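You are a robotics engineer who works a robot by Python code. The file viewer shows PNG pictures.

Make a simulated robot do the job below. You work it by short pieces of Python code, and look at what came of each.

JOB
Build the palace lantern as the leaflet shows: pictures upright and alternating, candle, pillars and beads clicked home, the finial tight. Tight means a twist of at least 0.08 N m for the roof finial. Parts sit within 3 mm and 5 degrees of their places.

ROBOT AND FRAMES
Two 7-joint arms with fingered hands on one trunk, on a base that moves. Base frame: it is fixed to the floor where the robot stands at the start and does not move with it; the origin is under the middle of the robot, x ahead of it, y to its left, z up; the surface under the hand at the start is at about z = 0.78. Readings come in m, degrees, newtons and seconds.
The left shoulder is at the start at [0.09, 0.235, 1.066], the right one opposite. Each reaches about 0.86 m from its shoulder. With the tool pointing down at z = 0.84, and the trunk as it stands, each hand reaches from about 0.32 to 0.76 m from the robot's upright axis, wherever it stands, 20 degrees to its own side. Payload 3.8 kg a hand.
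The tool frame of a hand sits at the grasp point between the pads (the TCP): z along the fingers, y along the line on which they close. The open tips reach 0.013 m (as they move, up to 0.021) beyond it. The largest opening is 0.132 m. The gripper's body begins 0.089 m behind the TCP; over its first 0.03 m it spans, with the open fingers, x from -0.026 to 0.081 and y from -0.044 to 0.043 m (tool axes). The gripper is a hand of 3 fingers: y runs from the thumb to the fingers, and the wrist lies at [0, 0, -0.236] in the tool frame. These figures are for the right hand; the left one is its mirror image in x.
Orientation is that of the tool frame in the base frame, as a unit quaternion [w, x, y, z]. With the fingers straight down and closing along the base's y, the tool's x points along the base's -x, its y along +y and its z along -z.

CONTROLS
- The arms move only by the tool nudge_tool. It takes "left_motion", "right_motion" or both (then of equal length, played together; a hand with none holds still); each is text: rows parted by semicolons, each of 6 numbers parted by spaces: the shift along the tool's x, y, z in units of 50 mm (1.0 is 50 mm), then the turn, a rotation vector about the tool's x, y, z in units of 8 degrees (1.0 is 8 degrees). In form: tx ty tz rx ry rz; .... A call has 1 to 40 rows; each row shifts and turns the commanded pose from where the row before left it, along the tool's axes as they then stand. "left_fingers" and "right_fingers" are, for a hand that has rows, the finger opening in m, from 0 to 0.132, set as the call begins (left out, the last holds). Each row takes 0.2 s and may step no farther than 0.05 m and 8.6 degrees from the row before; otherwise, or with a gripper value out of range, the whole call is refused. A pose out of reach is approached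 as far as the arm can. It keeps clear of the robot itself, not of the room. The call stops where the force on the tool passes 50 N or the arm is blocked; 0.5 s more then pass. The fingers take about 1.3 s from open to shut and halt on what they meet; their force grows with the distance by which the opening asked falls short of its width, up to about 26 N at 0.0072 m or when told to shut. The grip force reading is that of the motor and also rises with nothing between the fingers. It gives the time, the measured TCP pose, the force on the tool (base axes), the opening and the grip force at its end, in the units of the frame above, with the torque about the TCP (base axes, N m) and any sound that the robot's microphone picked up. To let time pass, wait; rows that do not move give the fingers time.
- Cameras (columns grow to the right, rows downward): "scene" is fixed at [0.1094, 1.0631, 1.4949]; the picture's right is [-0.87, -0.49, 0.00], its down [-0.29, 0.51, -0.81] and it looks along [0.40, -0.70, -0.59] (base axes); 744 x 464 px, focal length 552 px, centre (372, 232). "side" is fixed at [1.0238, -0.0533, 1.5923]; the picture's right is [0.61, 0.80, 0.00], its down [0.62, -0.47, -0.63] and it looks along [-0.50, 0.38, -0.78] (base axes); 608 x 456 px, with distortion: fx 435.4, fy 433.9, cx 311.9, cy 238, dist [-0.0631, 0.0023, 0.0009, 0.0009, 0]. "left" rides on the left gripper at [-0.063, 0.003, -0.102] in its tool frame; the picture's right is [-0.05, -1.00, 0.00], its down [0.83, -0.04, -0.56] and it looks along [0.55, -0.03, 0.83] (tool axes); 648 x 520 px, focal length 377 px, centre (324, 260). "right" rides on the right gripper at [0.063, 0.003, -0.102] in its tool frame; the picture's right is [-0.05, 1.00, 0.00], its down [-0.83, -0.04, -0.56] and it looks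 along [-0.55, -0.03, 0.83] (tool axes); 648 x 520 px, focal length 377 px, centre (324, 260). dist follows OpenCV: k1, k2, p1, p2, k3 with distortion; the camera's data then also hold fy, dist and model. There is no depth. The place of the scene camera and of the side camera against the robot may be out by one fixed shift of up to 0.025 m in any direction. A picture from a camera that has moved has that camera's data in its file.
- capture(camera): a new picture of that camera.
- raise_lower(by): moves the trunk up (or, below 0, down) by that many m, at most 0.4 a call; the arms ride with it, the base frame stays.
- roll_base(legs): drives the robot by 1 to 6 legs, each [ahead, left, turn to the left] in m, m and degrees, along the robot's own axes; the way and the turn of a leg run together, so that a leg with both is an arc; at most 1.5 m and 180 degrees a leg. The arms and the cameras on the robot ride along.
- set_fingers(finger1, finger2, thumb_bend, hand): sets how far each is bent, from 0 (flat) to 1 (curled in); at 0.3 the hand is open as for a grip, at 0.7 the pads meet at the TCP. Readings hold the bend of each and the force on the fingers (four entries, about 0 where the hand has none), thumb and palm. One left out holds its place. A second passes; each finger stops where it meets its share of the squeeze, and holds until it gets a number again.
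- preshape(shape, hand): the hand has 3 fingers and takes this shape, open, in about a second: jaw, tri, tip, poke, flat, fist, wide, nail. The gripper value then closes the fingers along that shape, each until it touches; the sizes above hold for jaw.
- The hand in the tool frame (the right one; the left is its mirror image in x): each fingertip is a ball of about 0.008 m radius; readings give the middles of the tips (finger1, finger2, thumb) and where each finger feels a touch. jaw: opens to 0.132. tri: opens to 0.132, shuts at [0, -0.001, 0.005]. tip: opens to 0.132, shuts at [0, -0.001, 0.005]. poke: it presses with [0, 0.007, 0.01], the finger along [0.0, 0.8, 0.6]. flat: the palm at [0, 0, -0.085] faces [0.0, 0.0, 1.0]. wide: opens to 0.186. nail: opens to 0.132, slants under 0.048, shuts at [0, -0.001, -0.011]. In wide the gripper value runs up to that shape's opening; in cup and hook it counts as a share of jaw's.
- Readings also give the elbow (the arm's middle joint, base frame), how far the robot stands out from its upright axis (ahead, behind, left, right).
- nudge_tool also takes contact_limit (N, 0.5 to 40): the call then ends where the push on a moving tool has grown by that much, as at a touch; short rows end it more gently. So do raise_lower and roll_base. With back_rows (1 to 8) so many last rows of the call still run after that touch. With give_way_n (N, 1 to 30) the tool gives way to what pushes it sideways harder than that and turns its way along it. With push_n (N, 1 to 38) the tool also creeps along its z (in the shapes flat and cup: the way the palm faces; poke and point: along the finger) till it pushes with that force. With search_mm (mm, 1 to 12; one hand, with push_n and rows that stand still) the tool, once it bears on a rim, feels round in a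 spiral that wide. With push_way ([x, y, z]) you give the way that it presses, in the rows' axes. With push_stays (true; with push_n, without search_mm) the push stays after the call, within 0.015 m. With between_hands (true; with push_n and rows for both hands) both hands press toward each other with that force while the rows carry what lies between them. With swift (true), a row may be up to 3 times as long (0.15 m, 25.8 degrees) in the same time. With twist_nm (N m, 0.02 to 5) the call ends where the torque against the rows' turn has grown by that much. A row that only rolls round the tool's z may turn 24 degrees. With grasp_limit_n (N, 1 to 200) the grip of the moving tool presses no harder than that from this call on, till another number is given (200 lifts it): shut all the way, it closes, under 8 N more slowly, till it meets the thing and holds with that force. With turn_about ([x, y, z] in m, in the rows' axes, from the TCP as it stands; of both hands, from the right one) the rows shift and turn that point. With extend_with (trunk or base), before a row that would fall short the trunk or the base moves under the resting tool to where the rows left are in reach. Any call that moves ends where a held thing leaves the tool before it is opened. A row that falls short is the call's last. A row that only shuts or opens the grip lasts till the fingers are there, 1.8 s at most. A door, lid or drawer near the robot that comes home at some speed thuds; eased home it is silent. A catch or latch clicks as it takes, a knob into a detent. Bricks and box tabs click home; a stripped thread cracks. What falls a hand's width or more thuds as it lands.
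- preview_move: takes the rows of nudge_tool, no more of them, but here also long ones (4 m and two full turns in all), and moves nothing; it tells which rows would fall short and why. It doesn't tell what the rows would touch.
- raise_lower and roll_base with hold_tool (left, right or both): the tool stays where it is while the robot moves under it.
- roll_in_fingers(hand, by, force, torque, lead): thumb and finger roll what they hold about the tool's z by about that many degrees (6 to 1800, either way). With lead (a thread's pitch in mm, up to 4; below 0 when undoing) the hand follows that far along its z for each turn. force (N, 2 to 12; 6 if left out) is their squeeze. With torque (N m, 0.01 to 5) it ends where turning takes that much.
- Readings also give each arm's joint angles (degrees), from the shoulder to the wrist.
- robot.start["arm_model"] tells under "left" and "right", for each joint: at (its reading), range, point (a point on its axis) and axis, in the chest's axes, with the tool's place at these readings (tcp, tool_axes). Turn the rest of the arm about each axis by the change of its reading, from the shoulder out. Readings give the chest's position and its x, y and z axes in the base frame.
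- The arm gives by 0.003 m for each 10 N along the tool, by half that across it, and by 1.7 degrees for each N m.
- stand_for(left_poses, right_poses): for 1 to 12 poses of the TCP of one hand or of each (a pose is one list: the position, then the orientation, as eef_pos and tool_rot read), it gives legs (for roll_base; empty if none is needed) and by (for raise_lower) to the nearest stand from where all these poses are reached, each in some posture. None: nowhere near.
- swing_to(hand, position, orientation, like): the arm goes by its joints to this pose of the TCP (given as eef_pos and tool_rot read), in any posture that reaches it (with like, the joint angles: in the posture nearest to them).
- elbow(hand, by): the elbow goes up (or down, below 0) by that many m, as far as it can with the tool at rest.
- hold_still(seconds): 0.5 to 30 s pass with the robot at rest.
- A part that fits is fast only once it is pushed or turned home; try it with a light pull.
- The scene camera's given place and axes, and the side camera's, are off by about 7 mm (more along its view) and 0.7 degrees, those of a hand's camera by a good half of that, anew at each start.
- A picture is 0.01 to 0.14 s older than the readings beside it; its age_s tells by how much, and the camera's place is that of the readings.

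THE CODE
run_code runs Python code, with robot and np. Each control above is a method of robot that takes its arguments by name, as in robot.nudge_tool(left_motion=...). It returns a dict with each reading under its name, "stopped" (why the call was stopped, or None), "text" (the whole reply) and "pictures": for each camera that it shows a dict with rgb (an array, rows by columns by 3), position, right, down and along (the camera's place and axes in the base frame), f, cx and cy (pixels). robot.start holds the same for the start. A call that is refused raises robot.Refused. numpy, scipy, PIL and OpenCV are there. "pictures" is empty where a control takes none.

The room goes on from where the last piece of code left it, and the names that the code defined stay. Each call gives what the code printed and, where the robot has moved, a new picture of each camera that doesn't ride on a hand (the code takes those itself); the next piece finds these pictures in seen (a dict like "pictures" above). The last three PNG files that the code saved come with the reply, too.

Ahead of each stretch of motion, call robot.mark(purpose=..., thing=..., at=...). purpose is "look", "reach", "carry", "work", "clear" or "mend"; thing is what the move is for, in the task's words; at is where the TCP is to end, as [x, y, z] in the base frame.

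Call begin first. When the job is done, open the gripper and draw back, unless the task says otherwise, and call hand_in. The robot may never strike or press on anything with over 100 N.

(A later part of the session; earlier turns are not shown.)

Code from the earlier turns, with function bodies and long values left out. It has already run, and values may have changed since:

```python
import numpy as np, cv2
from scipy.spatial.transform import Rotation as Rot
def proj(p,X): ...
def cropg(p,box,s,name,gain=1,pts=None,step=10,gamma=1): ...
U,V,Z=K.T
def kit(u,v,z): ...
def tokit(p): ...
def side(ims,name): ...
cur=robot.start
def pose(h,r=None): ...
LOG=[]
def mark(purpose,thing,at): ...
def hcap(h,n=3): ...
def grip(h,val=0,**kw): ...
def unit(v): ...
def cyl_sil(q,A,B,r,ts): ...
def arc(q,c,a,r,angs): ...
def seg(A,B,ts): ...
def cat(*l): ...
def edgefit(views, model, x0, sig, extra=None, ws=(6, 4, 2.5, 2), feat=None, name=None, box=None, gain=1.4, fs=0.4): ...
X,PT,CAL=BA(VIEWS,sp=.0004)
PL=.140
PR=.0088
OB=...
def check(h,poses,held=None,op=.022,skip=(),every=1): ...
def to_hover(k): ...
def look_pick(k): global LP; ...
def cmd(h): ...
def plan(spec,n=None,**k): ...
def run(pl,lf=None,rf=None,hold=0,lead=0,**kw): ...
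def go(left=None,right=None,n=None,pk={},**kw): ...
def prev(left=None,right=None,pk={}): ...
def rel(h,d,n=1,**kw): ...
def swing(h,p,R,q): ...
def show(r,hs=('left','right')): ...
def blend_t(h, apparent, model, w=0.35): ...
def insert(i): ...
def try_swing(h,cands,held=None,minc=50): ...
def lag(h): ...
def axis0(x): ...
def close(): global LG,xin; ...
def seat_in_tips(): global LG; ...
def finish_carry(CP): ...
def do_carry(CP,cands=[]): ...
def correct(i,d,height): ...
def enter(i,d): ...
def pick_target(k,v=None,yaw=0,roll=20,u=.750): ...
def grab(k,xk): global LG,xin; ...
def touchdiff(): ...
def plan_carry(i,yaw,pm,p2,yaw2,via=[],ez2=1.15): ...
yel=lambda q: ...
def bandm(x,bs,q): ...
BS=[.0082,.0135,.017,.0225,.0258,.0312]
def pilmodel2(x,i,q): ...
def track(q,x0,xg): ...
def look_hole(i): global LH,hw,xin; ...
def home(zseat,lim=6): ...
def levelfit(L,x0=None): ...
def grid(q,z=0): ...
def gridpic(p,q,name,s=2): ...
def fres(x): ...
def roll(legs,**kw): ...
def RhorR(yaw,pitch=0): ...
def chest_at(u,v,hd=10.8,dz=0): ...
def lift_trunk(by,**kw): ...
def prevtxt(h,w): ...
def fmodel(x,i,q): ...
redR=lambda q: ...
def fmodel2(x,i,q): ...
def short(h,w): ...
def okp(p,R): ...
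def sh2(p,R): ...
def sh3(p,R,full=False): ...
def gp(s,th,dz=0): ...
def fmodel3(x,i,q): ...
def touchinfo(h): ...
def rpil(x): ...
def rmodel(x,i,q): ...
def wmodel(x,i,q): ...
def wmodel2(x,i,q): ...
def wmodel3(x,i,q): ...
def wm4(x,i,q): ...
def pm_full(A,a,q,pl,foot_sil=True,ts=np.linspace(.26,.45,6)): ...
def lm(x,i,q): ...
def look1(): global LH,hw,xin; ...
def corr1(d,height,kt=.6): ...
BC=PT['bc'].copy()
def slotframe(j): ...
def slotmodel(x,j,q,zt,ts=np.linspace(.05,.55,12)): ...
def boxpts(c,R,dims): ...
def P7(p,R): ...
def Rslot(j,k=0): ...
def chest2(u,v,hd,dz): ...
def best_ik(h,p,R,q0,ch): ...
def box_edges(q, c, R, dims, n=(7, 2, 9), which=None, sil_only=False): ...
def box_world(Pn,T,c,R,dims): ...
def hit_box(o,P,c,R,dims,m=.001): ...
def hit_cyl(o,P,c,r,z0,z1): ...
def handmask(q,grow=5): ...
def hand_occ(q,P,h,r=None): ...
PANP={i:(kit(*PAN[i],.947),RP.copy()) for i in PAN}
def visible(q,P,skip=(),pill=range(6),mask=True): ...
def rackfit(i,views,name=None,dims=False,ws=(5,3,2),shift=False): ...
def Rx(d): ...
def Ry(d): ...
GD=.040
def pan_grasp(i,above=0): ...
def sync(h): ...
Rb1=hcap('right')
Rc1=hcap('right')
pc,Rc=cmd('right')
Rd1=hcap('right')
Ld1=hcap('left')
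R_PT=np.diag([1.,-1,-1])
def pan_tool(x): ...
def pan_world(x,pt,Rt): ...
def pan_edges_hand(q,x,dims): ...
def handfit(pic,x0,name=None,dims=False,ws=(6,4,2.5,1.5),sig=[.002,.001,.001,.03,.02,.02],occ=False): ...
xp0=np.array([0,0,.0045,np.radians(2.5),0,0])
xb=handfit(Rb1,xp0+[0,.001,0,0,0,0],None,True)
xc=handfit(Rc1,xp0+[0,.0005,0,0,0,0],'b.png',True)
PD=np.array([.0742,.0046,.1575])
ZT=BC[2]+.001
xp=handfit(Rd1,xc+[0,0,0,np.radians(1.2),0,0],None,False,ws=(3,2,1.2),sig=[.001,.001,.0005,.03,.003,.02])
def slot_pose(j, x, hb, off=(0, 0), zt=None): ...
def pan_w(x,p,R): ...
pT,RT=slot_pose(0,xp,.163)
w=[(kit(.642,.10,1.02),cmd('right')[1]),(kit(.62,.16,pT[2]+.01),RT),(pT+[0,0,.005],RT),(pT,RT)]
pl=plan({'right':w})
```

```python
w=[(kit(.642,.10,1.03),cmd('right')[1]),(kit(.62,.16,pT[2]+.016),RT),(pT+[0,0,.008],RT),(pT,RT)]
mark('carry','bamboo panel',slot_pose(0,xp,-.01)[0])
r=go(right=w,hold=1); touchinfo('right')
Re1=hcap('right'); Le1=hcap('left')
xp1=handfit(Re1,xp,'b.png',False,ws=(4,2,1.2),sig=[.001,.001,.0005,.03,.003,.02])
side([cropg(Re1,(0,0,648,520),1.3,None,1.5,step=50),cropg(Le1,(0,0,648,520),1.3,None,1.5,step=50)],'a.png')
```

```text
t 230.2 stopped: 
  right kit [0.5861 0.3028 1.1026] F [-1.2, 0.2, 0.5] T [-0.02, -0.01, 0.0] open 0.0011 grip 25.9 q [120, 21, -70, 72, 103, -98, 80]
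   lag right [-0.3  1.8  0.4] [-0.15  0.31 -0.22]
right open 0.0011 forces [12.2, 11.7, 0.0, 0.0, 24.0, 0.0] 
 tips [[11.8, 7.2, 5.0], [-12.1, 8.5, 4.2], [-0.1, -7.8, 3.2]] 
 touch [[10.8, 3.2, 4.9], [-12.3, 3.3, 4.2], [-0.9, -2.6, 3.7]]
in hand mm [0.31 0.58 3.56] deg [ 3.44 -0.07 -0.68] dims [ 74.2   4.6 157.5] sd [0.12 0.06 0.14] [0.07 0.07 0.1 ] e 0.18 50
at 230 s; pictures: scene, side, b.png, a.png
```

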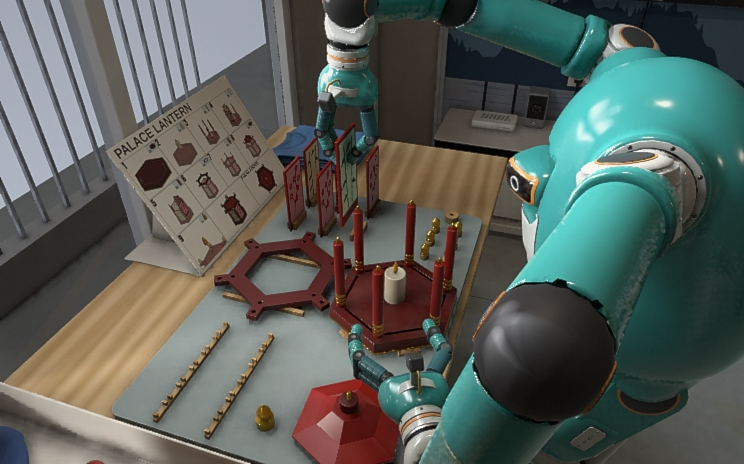

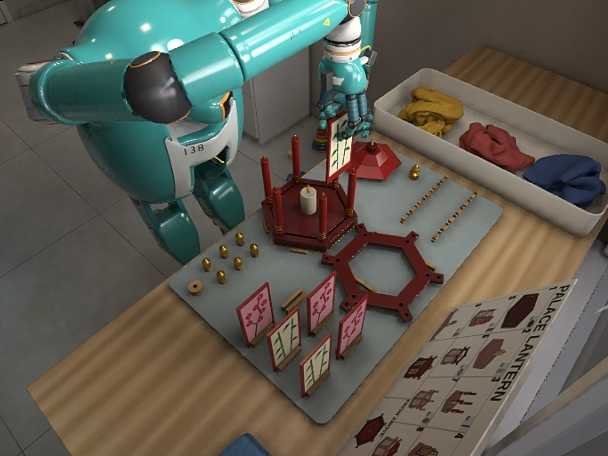

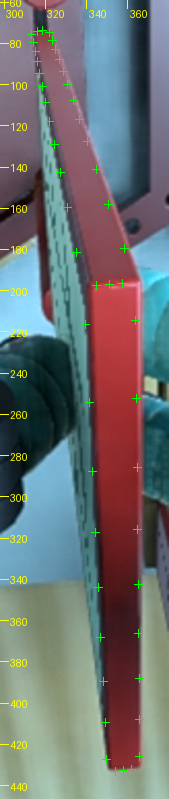

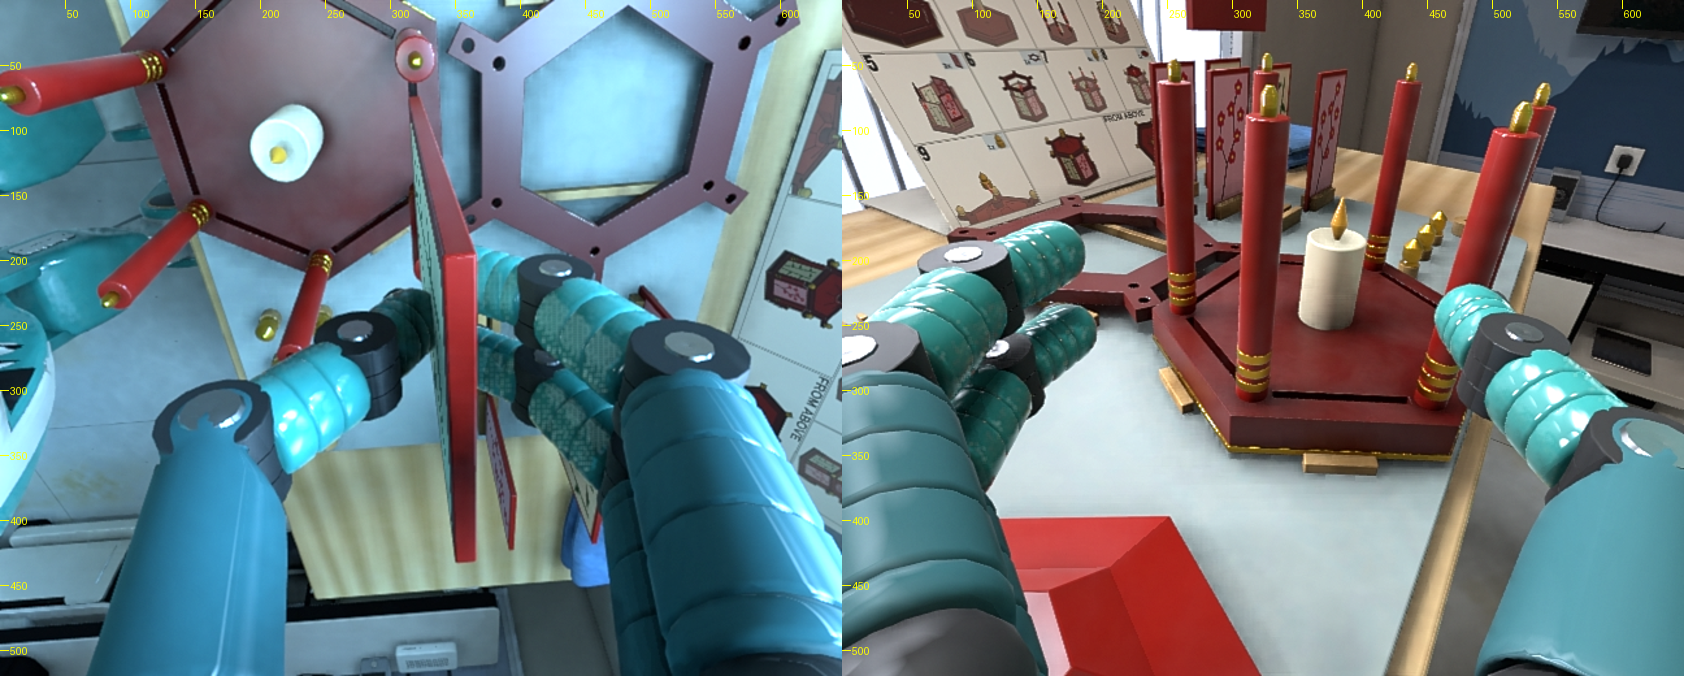

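```python
B3=[np.r_[PT[f'b{i}'][:2],ZT] for i in range(6)]; SW=.0060; SL=.0385
def lantern_pts(q,held=None,slots=True,hands=('left','right'),r=None):
    L=[]
    def add(P,T,skip=(),m=0):
        ok=visible(q,P,skip,mask=False)
        if held is not None: ok&=~hit_box(q['position'],P,*held,PD,.002)
        for h in hands: ok&=~hand_occ(q,P,h,r)
        L.append((P[ok],T[ok]))
    for i in range(6):
        A=B3[i]; B=A+Z*PL
        add(*cyl_sil(q,A,B,PR,np.linspace(.3,.96,7)),(f'pil{i}',))
        add(*cyl_sil(q,A,B,.0092,[.075,.14,.205]),(f'pil{i}',))
        add(*arc(q,B-Z*.0002,Z,PR-.0003,[120,140,160,200,220,240]),(f'pil{i}',))
        w=q['position']-A
        if np.linalg.norm(w[:2])>.35*w[2]: add(*cat(*[arc(q,A+Z*b,Z,.0092,[-25,0,25]) for b in BS[::2]]),(f'pil{i}',))
    if slots:
        for j in range(6):
            if ('s',j) in PANP: continue
            c,n,t=slotframe(j); c=np.r_[c[:2],ZT]
            for s in (-1,1): add(*seg(c+n*s*SW/2-t*SL,c+n*s*SW/2+t*SL,np.linspace(.1,.9,6)))
    return cat(*L)
def rigid(x,c): R=Rot.from_rotvec(x[3:6]).as_matrix(); return R,c+x[:3]-R@c
def lanfit(h,pic,held=None,name=None,ws=(5,3,2,1.5),r=None,sig=[.0015]*3+[.005]*3):
    q=CAL(h,pic); P,T=lantern_pts(q,held,r=r); c0=np.r_[BC[:2],ZT]
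    def m(x,i,q): R,t=rigid(x,c0); return P@R.T+t,T@R.T
    x,sd_,e=edgefit([q],m,np.zeros(6),sig,ws=ws,name=name,gain=1.5)
    R,t=rigid(x,c0); print(h,'lantern seen off by',(tokit(x[:3])*1e3).round(2),np.degrees(tokit(x[3:])).round(2),'sd',(sd_[:3]*1e3).round(2),np.degrees(sd_[3:]).round(2),'e',round(e,2),len(P))
    q2=dict(q); q2['position']=R.T@(q['position']-t)
    for k in ('right','down','along'): q2[k]=R.T@q[k]
    q2['tool']=(R.T@(q['tool'][0]-t),R.T@q['tool'][1]); return q2
held=pan_world(xp1,*pose('right'))
qr=lanfit('right',Re1,held,'a.png'); ql=lanfit('left',Le1,held,'b.png')
def pan_in_slot(j,c,R):
    s,n,t=slotframe(j); t=t if t@V>0 else -t; n=np.cross(Z,t); s=np.r_[s[:2],ZT]; b=c-R[:,2]*PD[2]
    return np.r_[(b-s)@t*1e3,(b-s)@n*1e3,(b-s)[2]*1e3,np.degrees([R[:,2]@t,R[:,2]@n,R[:,0]@n])].round(2)
print('bottom: along, across, up (mm); lean along, lean across, yaw',pan_in_slot(0,*pan_world(xp1,*qr['tool'])),pan_in_slot(0,*held))
```

```text
right lantern seen off by [ 2.27 -0.44  1.88] [-0.02 -0.44 -0.19] sd [0.16 0.12 0.27] [0.08 0.09 0.07] e 0.37 180
left lantern seen off by [-2.37  0.72 -1.32] [ 0.2  -0.03  0.31] sd [0.15 0.18 0.12] [0.06 0.06 0.05] e 0.25 193
bottom: along, across, up (mm); lean along, lean across, yaw [  2.41   3.03 161.     0.05  -1.19   0.01] [  1.76   1.99 163.52   0.07  -0.75  -0.18]
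at 230 s; pictures: a.png, b.png
```

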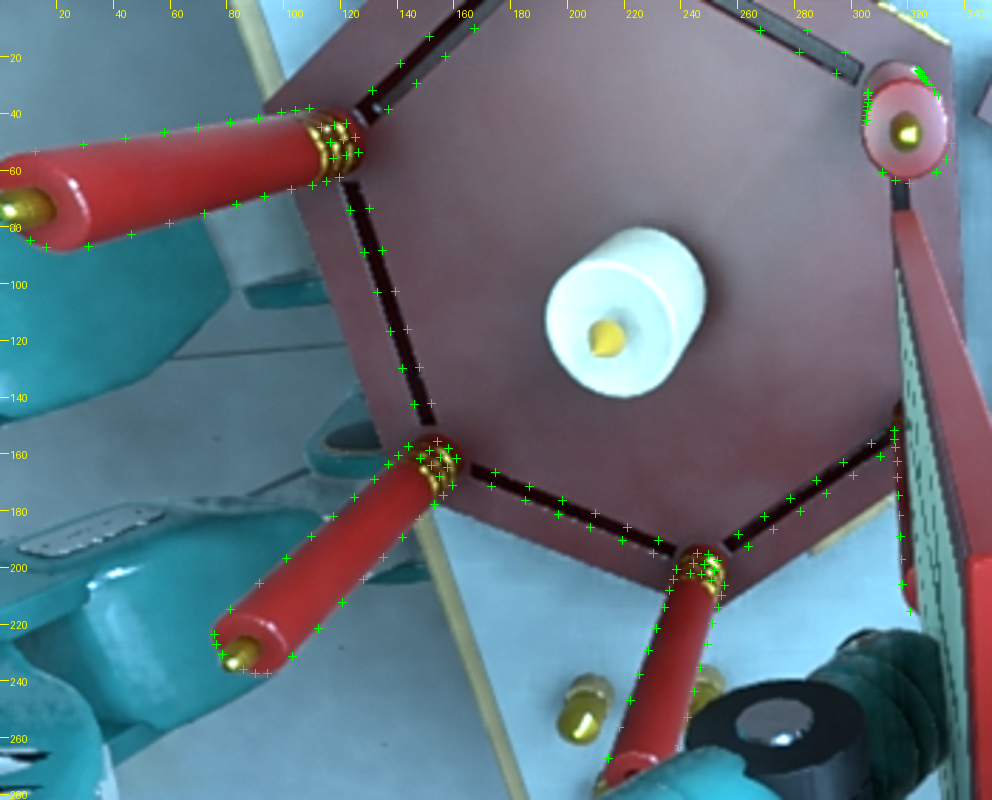

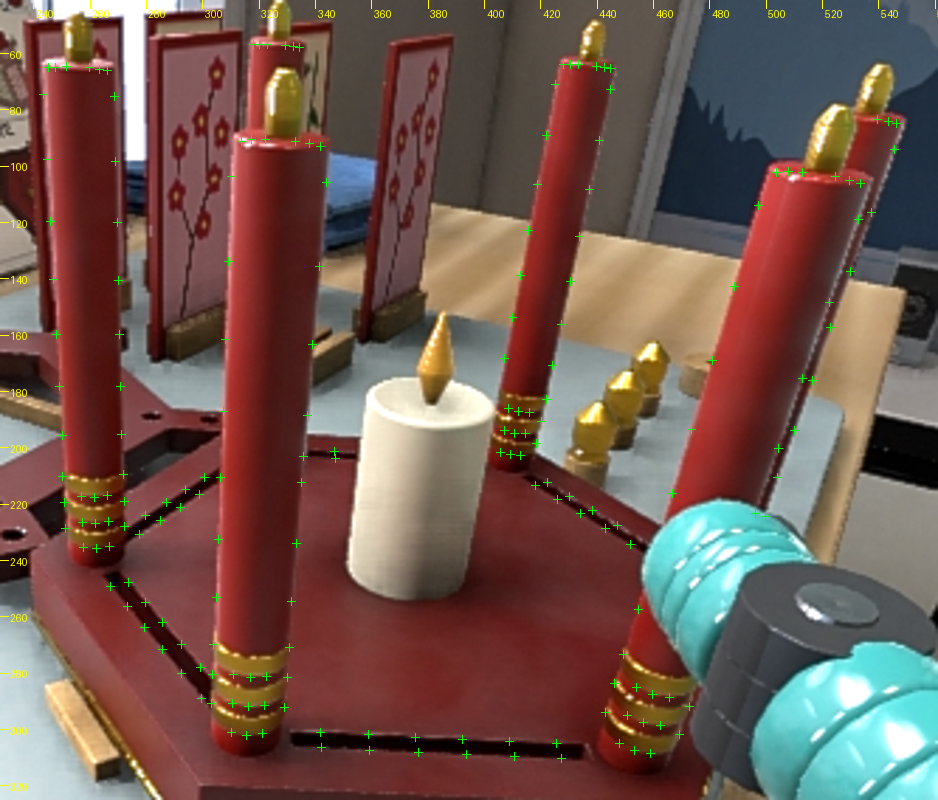

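```python
def toward(h,act,des):
    pc,Rc=cmd(h); return pc+des[0]-act[0],des[1]@act[1].T@Rc
p1,R1=toward('right',qr['tool'],slot_pose(0,xp1,.152)); p2,R2_=toward('right',qr['tool'],slot_pose(0,xp1,.005))
r=go(right=[(p1,R1,.01),(p2+[0,0,.02],R2_,.035),(p2,R2_,.012)],hold=1,pk=dict(blend=.005)); touchinfo('right')
Rf1=hcap('right'); Lf1=hcap('left')
side([cropg(Rf1,(0,0,648,520),1.3,None,1.5,step=50),cropg(Lf1,(220,40,420,300),2.6,None,1.5,step=50)],'a.png')
```

```text
t 232.3 stopped: 
  right kit [0.5852 0.2983 0.9472] F [0.0, 0.4, -0.7] T [-0.01, 0.02, 0.0] open 0.0012 grip 25.6 q [107, 20, -80, 82, 92, -84, 85]
   lag right [-1.8 -0.2  1. ] [0.3  0.15 0.05]
right open 0.0012 forces [12.0, 12.1, 0.1, 0.0, 24.1, 0.1] 
 tips [[11.8, 7.2, 5.0], [-12.8, 8.1, 3.7], [-0.1, -7.8, 3.2]] 
 touch [[11.1, 2.7, 5.0], [-11.7, 3.1, 3.3], [0.0, -2.2, 3.7]]
at 232 s; pictures: scene, side, a.png
```

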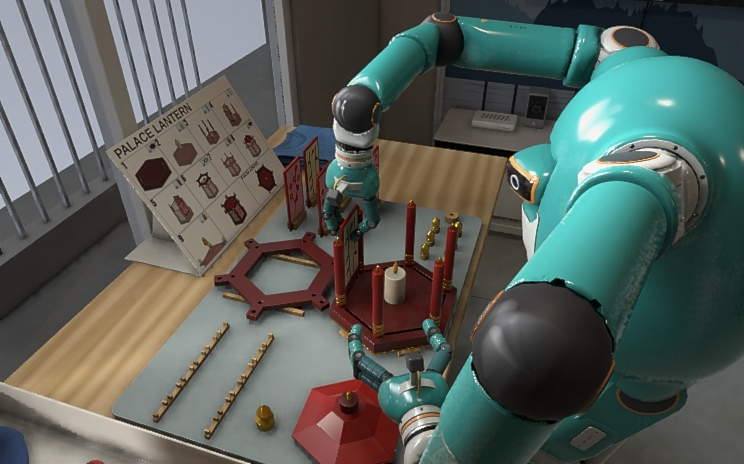

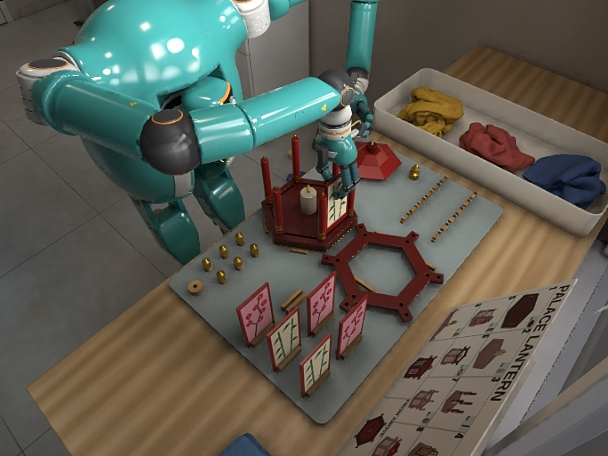

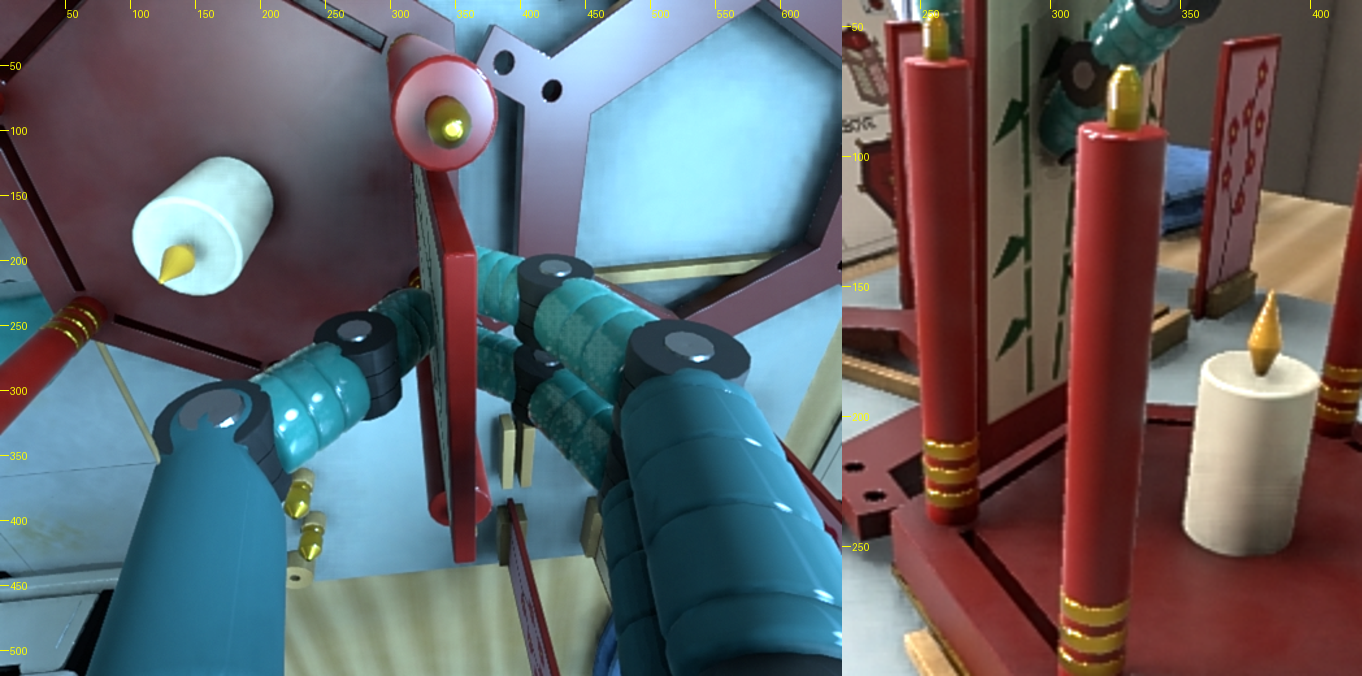

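```python
xp2=handfit(Rf1,xp1,None,False,ws=(3,2,1.2),sig=[.0005,.001,.0003,.03,.003,.02],occ=True)
held=pan_world(xp2,*pose('right'))
qr=lanfit('right',Rf1,held,'b.png'); ql=lanfit('left',Lf1,held)
hp=pan_world(xp2,*qr['tool']); print('right:',pan_in_slot(0,*hp))
def slot_pts(j,n_=12):
    c,n,t=slotframe(j); c=np.r_[c[:2],ZT]; return np.concatenate([seg(c+n*s*SW/2-t*SL,c+n*s*SW/2+t*SL,np.linspace(0,1,n_))[0] for s in (-1,1)])
def bot_pts(c,R,n_=12): return np.concatenate([seg(c+R@[-PD[0]/2,s*PD[1]/2,-PD[2]],c+R@[PD[0]/2,s*PD[1]/2,-PD[2]],np.linspace(0,1,n_))[0] for s in (-1,1)])
def cropm(p,box,s,gain,sets,gamma=1):
    from PIL import ImageDraw
    im=cropg(p,box,s,None,gain,gamma=gamma); d=ImageDraw.Draw(im)
    for pts,col in sets:
        for u,v in pts: x,y=(u-box[0])*s,(v-box[1])*s; d.ellipse([x-1.5,y-1.5,x+1.5,y+1.5],fill=col)
    return im
side([cropm(Rf1,(295,110,355,230),7,2,[(proj(qr,slot_pts(0)),(0,255,0)),(proj(qr,bot_pts(*hp)),(0,255,255))]),cropm(Lf1,(255,170,335,250),10.5,2.2,[(proj(ql,slot_pts(0)),(0,255,0)),(proj(ql,bot_pts(*hp)),(0,255,255))])],'a.png')
```

```text
in hand mm [ 2.78 -0.03  1.76] deg [ 4.08  1.32 -0.59] dims [ 74.2   4.6 157.5] sd [0.68 0.15 0.51] [0.17 0.43 0.09] e 0.12 31
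right lantern seen off by [-0.03 -2.25 -0.12] [-0.06 -0.08  0.17] sd [0.13 0.1  0.28] [0.05 0.09 0.06] e 0.3 83
left lantern seen off by [-2.05  0.59 -1.01] [ 0.1  -0.06  0.34] sd [0.15 0.19 0.11] [0.05 0.06 0.07] e 0.26 185
right: [ 5.49  2.09  9.98 -1.89 -0.1  -0.12]
at 232 s; pictures: b.png, a.png
```

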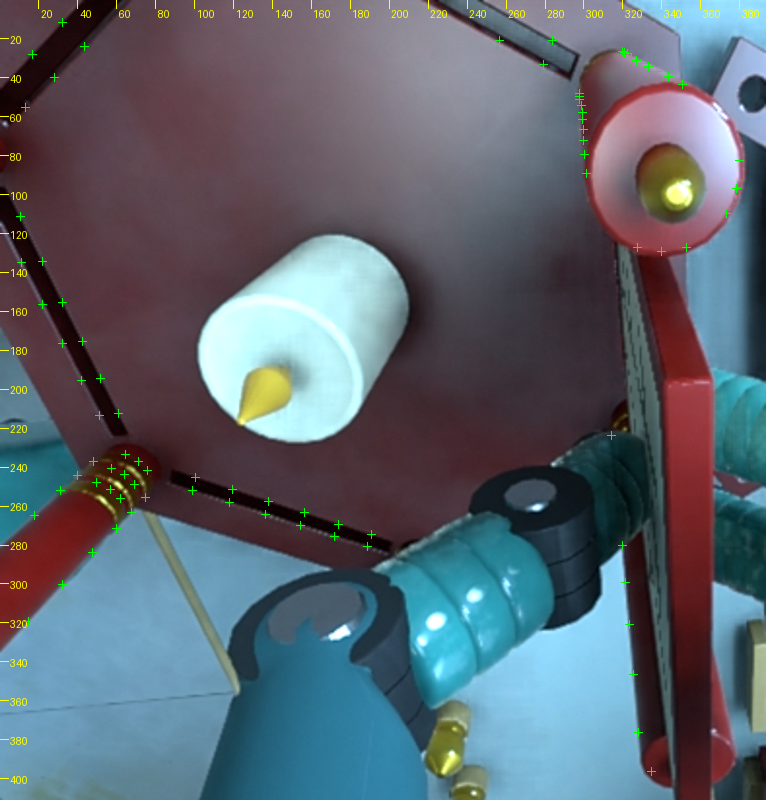

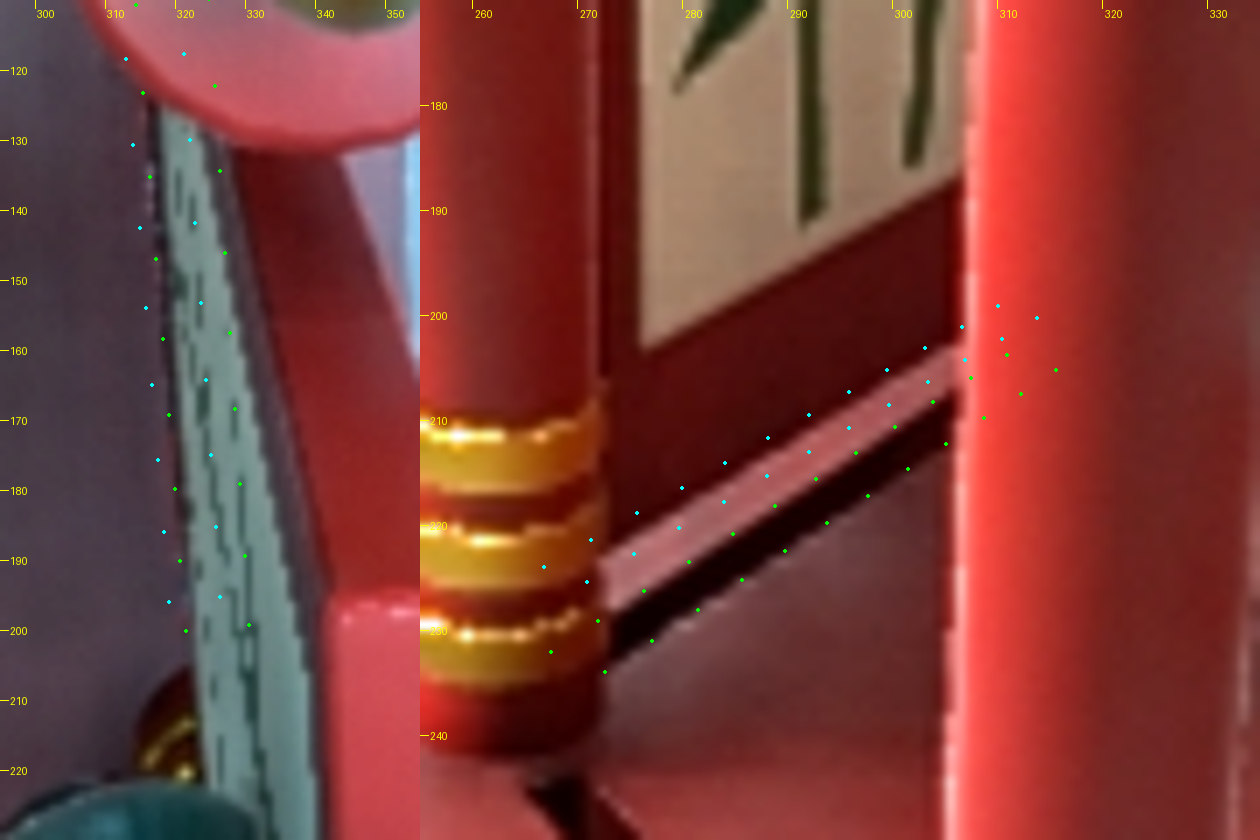

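```python
SIGT=[1e-6,.001,1e-6,.03,1e-5,.02]
xp2=handfit(Rf1,xp1,'b.png',False,ws=(3,2,1.2),sig=SIGT,occ=True)
hp=pan_world(xp2,*qr['tool']); print('right:',pan_in_slot(0,*hp),'by readings',pan_in_slot(0,*pan_world(xp2,*pose('right'))))
side([cropm(Rf1,(295,110,355,230),7,2,[(proj(qr,slot_pts(0)),(0,255,0)),(proj(qr,bot_pts(*hp)),(0,255,255))]),cropm(Lf1,(255,170,335,250),10.5,2.2,[(proj(ql,slot_pts(0)),(0,255,0)),(proj(ql,bot_pts(*hp)),(0,255,255))])],'a.png')
side([cropm(Lf1,(255,0,345,130),7,1.6,[(proj(ql,boxpts(*hp,PD)),(0,255,255))]),cropm(Le1,(250,0,340,70),7,1.6,[(proj(lanfit('left',Le1),bot_pts(*pan_world(xp1,*lanfit('right',Re1,pan_world(xp1,*Re1['tool']),r=LOG[-2])['tool']))),(0,255,255))])],'c.png')
```

```text
in hand mm [0.31 0.23 3.56] deg [ 3.82 -0.07 -0.55] dims [ 74.2   4.6 157.5] sd [0.   0.14 0.  ] [0.2  0.   0.13] e 0.26 31
right: [ 0.3   1.24  8.12 -0.5   0.15 -0.21] by readings [-1.69  1.28  8.11 -0.44  0.22 -0.04]
left lantern seen off by [-2.38  0.76 -1.3 ] [ 0.21 -0.03  0.32] sd [0.16 0.19 0.13] [0.06 0.06 0.05] e 0.25 187
right lantern seen off by [ 2.27 -0.44  1.88] [-0.02 -0.44 -0.19] sd [0.16 0.12 0.27] [0.08 0.09 0.07] e 0.37 180
at 232 s; pictures: b.png, a.png, c.png
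```

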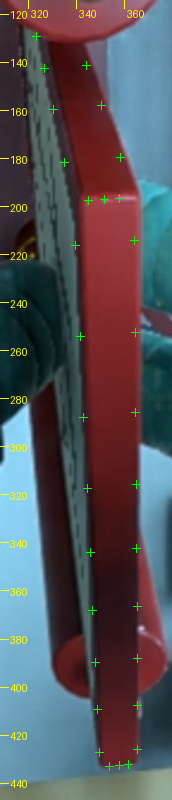

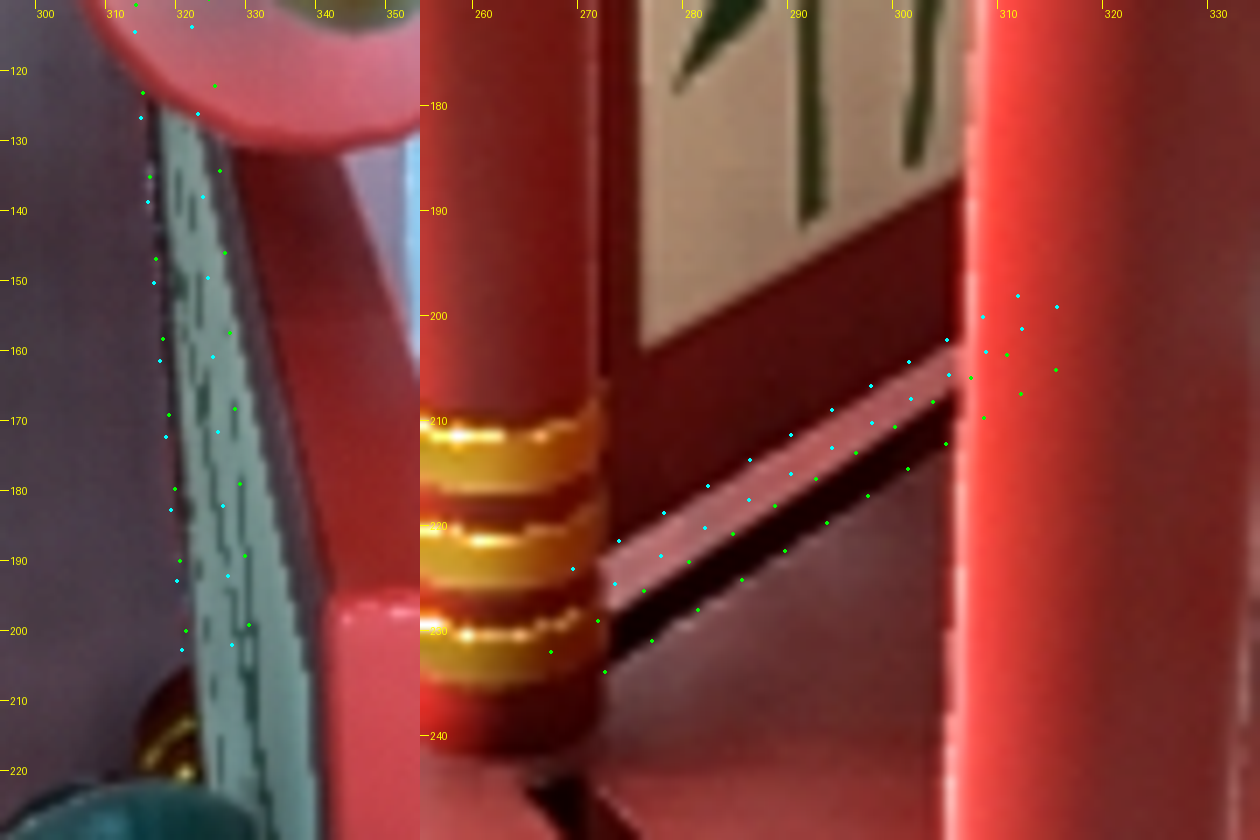

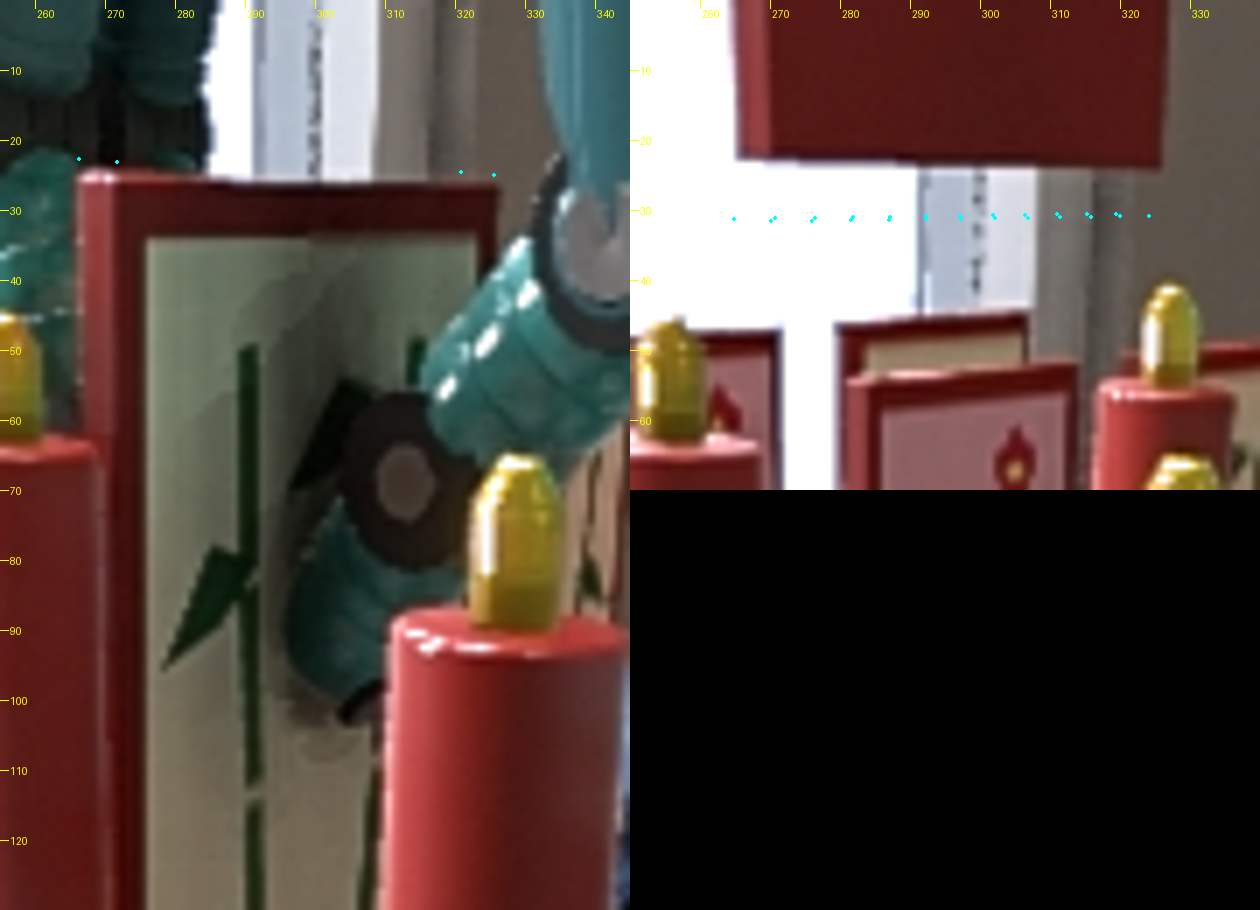

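```python
PB=np.array([.0058,.005,.0175])  # paper borders: side, top, bottom
def panel_feats(q,c,R,n=10,occ=True,outline=True):
    # list of (kind,params): returns normalised descriptions and visibility
    w,t,h=PD; cam=R.T@(q['position']-c); s=np.sign(cam[1]); F=[]
    u=np.linspace(-.88,.88,n)
    if abs(cam[1])>t/2+.001:
        F+=[('pv',sx,s,b) for sx in (-1,1) for b in np.linspace(-.97,.97,n+4)]+[('ph',a,s,sz) for sz in (-1,1) for a in u]
    if outline:
        Pn,T,inner=box_edges(q,c,R,PD,n=(n,3,n+2),sil_only=True); F+=[('b'+str(int(np.argmax(t_))),*p) for p,t_ in zip(Pn,T)]
    return F
def feats_xyz(F,c,R,D,Bd):
    w,t,h=D; k=np.array([f[0] for f in F]); a=np.array([f[1:] for f in F],float); pap=(k=='pv')|(k=='ph')
    P=np.where(pap[:,None],np.c_[a[:,0]*(w/2-Bd[0]),a[:,1]*t/2,-(h+Bd[1]-Bd[2])/2+a[:,2]*(h-Bd[1]-Bd[2])/2],np.c_[a[:,0]*w/2,a[:,1]*t/2,-h/2+a[:,2]*h/2])
    ax=np.array([{'pv':2,'ph':0,'b0':0,'b1':1,'b2':2}[x] for x in k]); return c+P@R.T,np.eye(3)[ax]@R.T
def vis_feats(q,c,R,r=None,skip=(),**k):
    F=panel_feats(q,c,R,**k); P,T=feats_xyz(F,c,R,PD,PB); ok=visible(q,P,skip,mask=False)
    Pp=P+(q['position']-P)*.002; ok&=~hit_box(q['position'],Pp,c,R,PD,-.0003)
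    for h in ('left','right'): ok&=~hand_occ(q,P,h,r)
    return [f for f,o in zip(F,ok) if o]
PD=np.array([.0742,.0046,.155])
c0,R0=hp; c0=c0-Z*.001
VV=[qr,ql]; FF=[vis_feats(q,c0,R0) for q in VV]
def un(x): return c0+R0@x[:3],R0@Rot.from_rotvec(x[3:6]).as_matrix(),PD+x[6:9],PB+x[9:12]
x,sd_,e=edgefit(VV,lambda x,i,q:feats_xyz(FF[i],*un(x)),np.zeros(12),[.001,.001,.001,.01,.005,.005,.001,.0005,.001,.002,.002,.003],ws=(3,2,1.2),name='a.png',gain=1.6)
c,R,D_,B_=un(x); print(D_*1e3,B_*1e3,(sd_*1e3).round(2),e); PD0=PD.copy(); PD=D_; print(pan_in_slot(0,c,R)); PD=PD0
```

```text
[ 75.7634   4.8034 153.6293] [ 4.4754  4.6642 17.3956] [0.19 0.03 0.13 0.88 2.98 1.17 0.36 0.06 0.3  0.33 0.18 0.34] 0.09693941108453225
[-1.85 -0.01 10.42 -0.29  0.48 -0.62]
at 232 s; pictures: a.png
```

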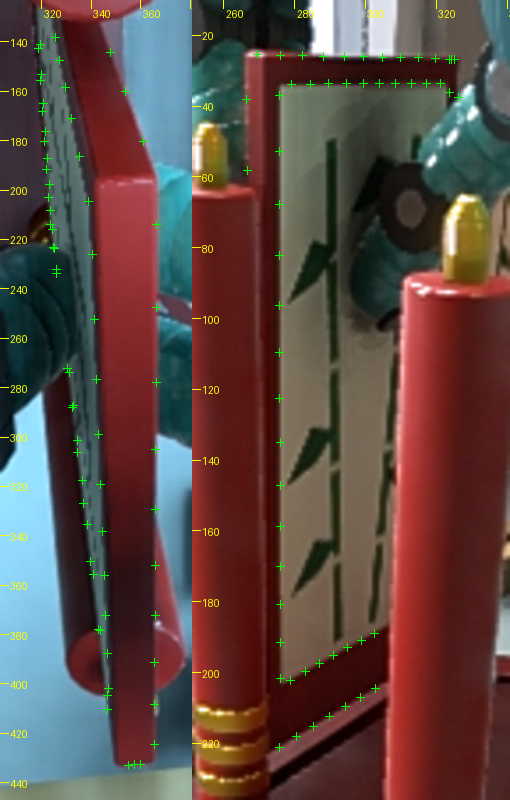

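```python
def lantern_desc(q,held=None,r=None):
    # descriptions (kind,i,param..) of visible lantern features
    D=[]
    for i in range(6):
        D+=[('sil',i,s,k) for s in np.linspace(.3,.96,7) for k in (0,1)]+[('bsil',i,s,k) for s in (.075,.14,.205) for k in (0,1)]+[('top',i,a,0) for a in (120,140,160,180,200,220,240)]
        w=q['position']-B3[i]
        if np.linalg.norm(w[:2])>.35*w[2]: D+=[('band',i,b,a) for b in BS[::2] for a in (-25,0,25)]
        if np.linalg.norm(w[:2])<.6*(w[2]-PL): D+=[('top',i,a,0) for a in (-90,-60,-30,0,30,60,90)]
    for j in range(6):
        if ('s',j) not in PANP: D+=[('slot',j,a,s) for s in (-1,1) for a in np.linspace(-.8,.8,6)]+[('send',j,a,s) for s in (-1,1) for a in (0,)]
    P0,T,G=[],[],[]   # G: derivative wrt (PL,PR,SW,SL)
    for k,i,a,b in D:
        g=np.zeros((4,3))
        if k in('sil','bsil'):
            A=B3[i]; p,t=cyl_sil(q,A,A+Z*PL,PR if k=='sil' else .0092,[a]); p,t=p[b],t[b]; g[1]=unit(np.r_[(p-A)[:2],0])
        elif k=='top': p,t=[v[0] for v in arc(q,B3[i]+Z*(PL-.0002),Z,PR-.0002,[a])]; g[0]=Z; g[1]=unit(np.r_[(p-B3[i])[:2],0])
        elif k=='band': p,t=[v[0] for v in arc(q,B3[i]+Z*a,Z,.0092,[b])]
        else:
            c,n,t=slotframe(i); c=np.r_[c[:2],ZT]
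            if k=='slot': p=c+n*b*SW/2+t*a*SL; g[2]=n*b/2
            else: p=c+t*b*SL; g[3]=t*b; t=n
        P0.append(p);T.append(t);G.append(g)
    P0,T,G=map(np.array,(P0,T,G)); ok=np.zeros(len(D),bool); own=np.array([f'pil{d[1]}' if d[0] not in('slot','send') else '' for d in D])
    for o in set(own): m=own==o; ok[m]=visible(q,P0[m],(o,),mask=False)
    for m,d in enumerate(D):   # silhouettes hidden by the pillar's own top
        if d[0] in('sil','bsil','band') and ok[m]: ok[m]=not hit_cyl(q['position'],P0[m:m+1],B3[d[1]],PR*.93,ZT,ZT+PL)[0]
    if held is not None: ok&=~hit_box(q['position'],P0,*held,PD,.0015)
    for h in ('left','right'): ok&=~hand_occ(q,P0,h,r)
    return P0[ok],T[ok],G[ok]
def vis_feats(q,c,R,r=None,skip=(),**k):
    F=panel_feats(q,c,R,**k)
    if q['h']=='right': F+=[('b1',1,s,1) for s in (-.5,0,.5)]
    P,T=feats_xyz(F,c,R,PD,PB); ok=visible(q,P,skip,mask=False)
    Pp=P+(q['position']-P)*.002; ok&=~hit_box(q['position'],Pp,c,R,PD,-.0003)
    for h in ('left','right'): ok&=~hand_occ(q,P,h,r)
    return [f for f,o in zip(F,ok) if o]
PD=np.array([.075,.0048,.1542]); PB=np.array([.0045,.0047,.0174])
rE,rF=LOG[-2],LOG[-1]
qrE=lanfit('right',Re1,pan_world(xp1,*Re1['tool']),r=rE); qlE=lanfit('left',Le1,r=rE)
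VV=[qrE,qlE,qr,ql]; RS=[rE,rE,rF,rF]
xE=xp1+[0,0,.0005,0,0,0]; xF=xp2+[0,.0004,.0005,-.003,0,0]
H0=[pan_world(xE,*qrE['tool'])]*2+[pan_world(xF,*qr['tool'])]*2
H0[1]=(H0[1][0]+Z*.0015,H0[1][1])
LD=[lantern_desc(q,h_,r_) for q,h_,r_ in zip(VV,H0,RS)]; FF=[vis_feats(q,*h_,r_) for q,h_,r_ in zip(VV,H0,RS)]
C0=np.r_[BC[:2],ZT]
def gun(x,i):
    k=i//2; Rr,tr=rigid(x[12*k:12*k+6],C0); pt,Rt=VV[2*k]['tool']; tool=(Rr.T@(pt-tr),Rr.T@Rt)
    xi=(xE,xF)[k]+np.array([x[24],x[27+3*k],x[25],x[28+3*k],x[26],x[29+3*k]]); return pan_world(xi,*tool),xi
def gm(x,i,q):
    R,t=rigid(x[6*i:6*i+6],C0); P,T,G=LD[i]; P=P+np.einsum('k,nkj->nj',x[33:37],G)
    P2,T2=feats_xyz(FF[i],*gun(x,i)[0],PD+x[37:40],PB+x[40:43]); P=np.r_[P,P2];T=np.r_[T,T2]
    return P@R.T+t,T@R.T
sig=([.0015]*3+[.005]*3)*4+[.001,.001,.005]+[.001,.02,.01]*2+[.001,.0003,.0005,.001]+[.001,.0003,.002]+[.001]*3
x,sd_,e=edgefit(VV,gm,np.zeros(43),sig,ws=(5,3,2,1.3),name='a.png',gain=1.6)
print('PL,PR,SW,SL',(np.array([PL,PR,SW,SL])+x[33:37])*1e3,'panel',(PD+x[37:40])*1e3,(PB+x[40:43])*1e3,'e',e); print((sd_[24:]*1e3).round(2)); print((x[:24].reshape(4,6)*1e3).round(1))
PDs=PD.copy(); PD=PD+x[37:40]
for i in (0,2): print(pan_in_slot(0,*gun(x,i)[0]),gun(x,i)[1]*[1e3,1e3,1e3,57.3,57.3,57.3])
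PD=PDs; xglob=x
```

```text
right lantern seen off by [ 2.27 -0.44  1.88] [-0.02 -0.44 -0.19] sd [0.16 0.12 0.27] [0.08 0.09 0.07] e 0.37 180
left lantern seen off by [-2.37  0.72 -1.32] [ 0.2  -0.03  0.31] sd [0.15 0.18 0.12] [0.06 0.06 0.05] e 0.25 193
PL,PR,SW,SL [140.0308   8.6994   5.2402  38.4553] panel [ 74.9284   4.6992 153.0586] [ 4.9169  4.5992 17.2192] e 0.205392063601677
[0.29 0.28 1.19 0.03 0.65 1.16 0.04 0.92 1.16 0.13 0.03 0.09 0.15 0.4  0.05 0.27 0.26 0.19 0.31]
[[-0.4  0.3 -0.7  1.7  1.6  2.8]
 [ 0.  -0.1 -0.1  0.6 -0.1 -0.2]
 [ 0.4  0.5  0.9  5.7 -2.9  0. ]
 [ 0.  -0.1 -0.1  0.3 -0.7 -1. ]]
[  2.14   2.71 165.9   -0.01  -1.2   -0.58] [ 0.0144  0.7647  3.935   3.5133  0.0803 -0.2543]
[-0.11  0.56 11.01 -0.37  0.28 -0.61] [ 0.0144  0.7244  3.935   3.4687  0.0803 -0.151 ]
at 232 s; pictures: a.png
```

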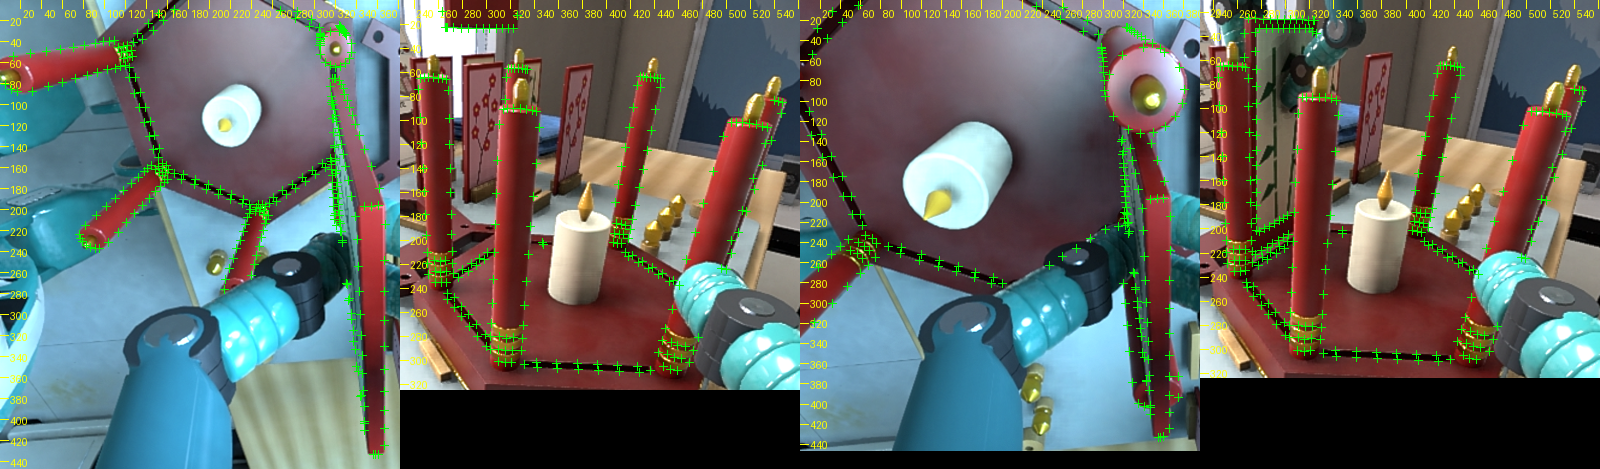

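```python
PD=np.array([.0749,.0047,.1532]); PB=np.array([.0049,.0046,.0172]); SW=.0053; PR0=PR
def panel_measure(j,x0,pics=None,useleft=True,sigx=[.0002,.001,.0002,.02,.001,.01],ws=(4,2.5,1.5,1.2),r=None,show=True):
    global PM
    r=r or cur
    pics=pics or {h:hcap(h) for h in (('right','left') if useleft else ('right',))}; PM=pics
    held=pan_world(x0,*pics['right']['tool']); VV=[lanfit(h,p,held,r=r) for h,p in pics.items()]
    H=pan_world(x0,*VV[0]['tool']); LD=[lantern_desc(q,H,r) for q in VV]; FF=[vis_feats(q,*H,r) for q in VV]; n=len(VV)
    def un(x):
        Rr,tr=rigid(x[6:12],C0); pt,Rt=VV[0]['tool']; return (Rr.T@(pt-tr),Rr.T@Rt),x0+x[:6]
    def gm(x,i,q):
        R,t=rigid(x[6+6*i:12+6*i],C0); P,T,G=LD[i]; P=P-G[:,1]*.0001; tool,xi=un(x)
        if FF[i]: P2,T2=feats_xyz(FF[i],*pan_world(xi,*tool),PD,PB); P=np.r_[P,P2];T=np.r_[T,T2]
        return P@R.T+t,T@R.T
    x,sd_,e=edgefit(VV,gm,np.zeros(6+6*n),list(sigx)+([.001]*3+[.004]*3)*n,ws=ws,name='b.png' if show else None,gain=1.6)
    tool,xi=un(x); hp=pan_world(xi,*tool); o=pan_in_slot(j,*hp)
    print('panel: along, across, up',o[:3],'lean along, across, yaw',o[3:],'| in hand',(xi*[1e3,1e3,1e3,57.3,57.3,57.3]).round(2),'e',round(e,2),[len(f) for f in FF])
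    if show:
        ims=[]
        for i,q in enumerate(VV):
            R,t=rigid(x[6+6*i:12+6*i],C0); a=proj(q,slot_pts(j)@R.T+t); b=proj(q,bot_pts(*hp)@R.T+t); u=np.r_[a,b]
            lo=np.maximum(u.min(0)-14,0).astype(int); hi=np.minimum(u.max(0)+14,[648,520]).astype(int); s=min(850/(hi[1]-lo[1]),1000/(hi[0]-lo[0]),12)
            ims.append(cropm(q,(*lo.tolist(),*hi.tolist()),s,2.2,[(a,(0,255,0)),(b,(0,255,255))]))
        side(ims,'a.png')
    return tool,xi,o
xi=gun(xglob,2)[1]
tool,xi,o=panel_measure(0,xi,{'right':Rf1,'left':Lf1},show=False)
p1,R1=toward('right',tool,slot_pose(0,xi,.002))
r=go(right=[(p1,R1,.005)],hold=2)
tool,xi,o=panel_measure(0,xi)
```

```text
right lantern seen off by [ 0.34 -1.76  0.48] [ 0.07 -0.27  0.24] sd [0.11 0.09 0.23] [0.06 0.07 0.05] e 0.2 83
left lantern seen off by [-2.08  0.6  -1.03] [ 0.11 -0.07  0.32] sd [0.15 0.17 0.11] [0.05 0.05 0.07] e 0.24 187
panel: along, across, up [-0.34  0.51 10.84] lean along, across, yaw [-0.27  0.31 -0.61] | in hand [-0.03  0.74  3.99  3.44 -0.03 -0.14] e 0.19 [69, 55]
t 233.2 stopped: 
  right kit [0.5864 0.3001 0.9389] F [0.29, 0.24, -0.16] T [0.0, -0.01, 0.0] open 0.0012 grip 26.5 q [107, 19, -80, 81, 91, -83, 84]
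   lag right [-1.7  0.7  1.5] [ 0.06 -0.27 -0.17]
right lantern seen off by [ 0.86 -0.35  1.46] [ 0.17 -0.49  0.23] sd [0.08 0.08 0.14] [0.05 0.04 0.07] e 0.24 80
left lantern seen off by [-2.95  0.61 -1.18] [0.18 0.03 0.12] sd [0.19 0.21 0.14] [0.05 0.07 0.08] e 0.26 183
panel: along, across, up [-0.88 -0.56  2.24] lean along, across, yaw [ 0.22  0.29 -0.2 ] | in hand [-0.06  0.67  3.96  3.54 -0.04 -0.1 ] e 0.19 [62, 54]
at 233 s; pictures: scene, side, b.png, a.png
```

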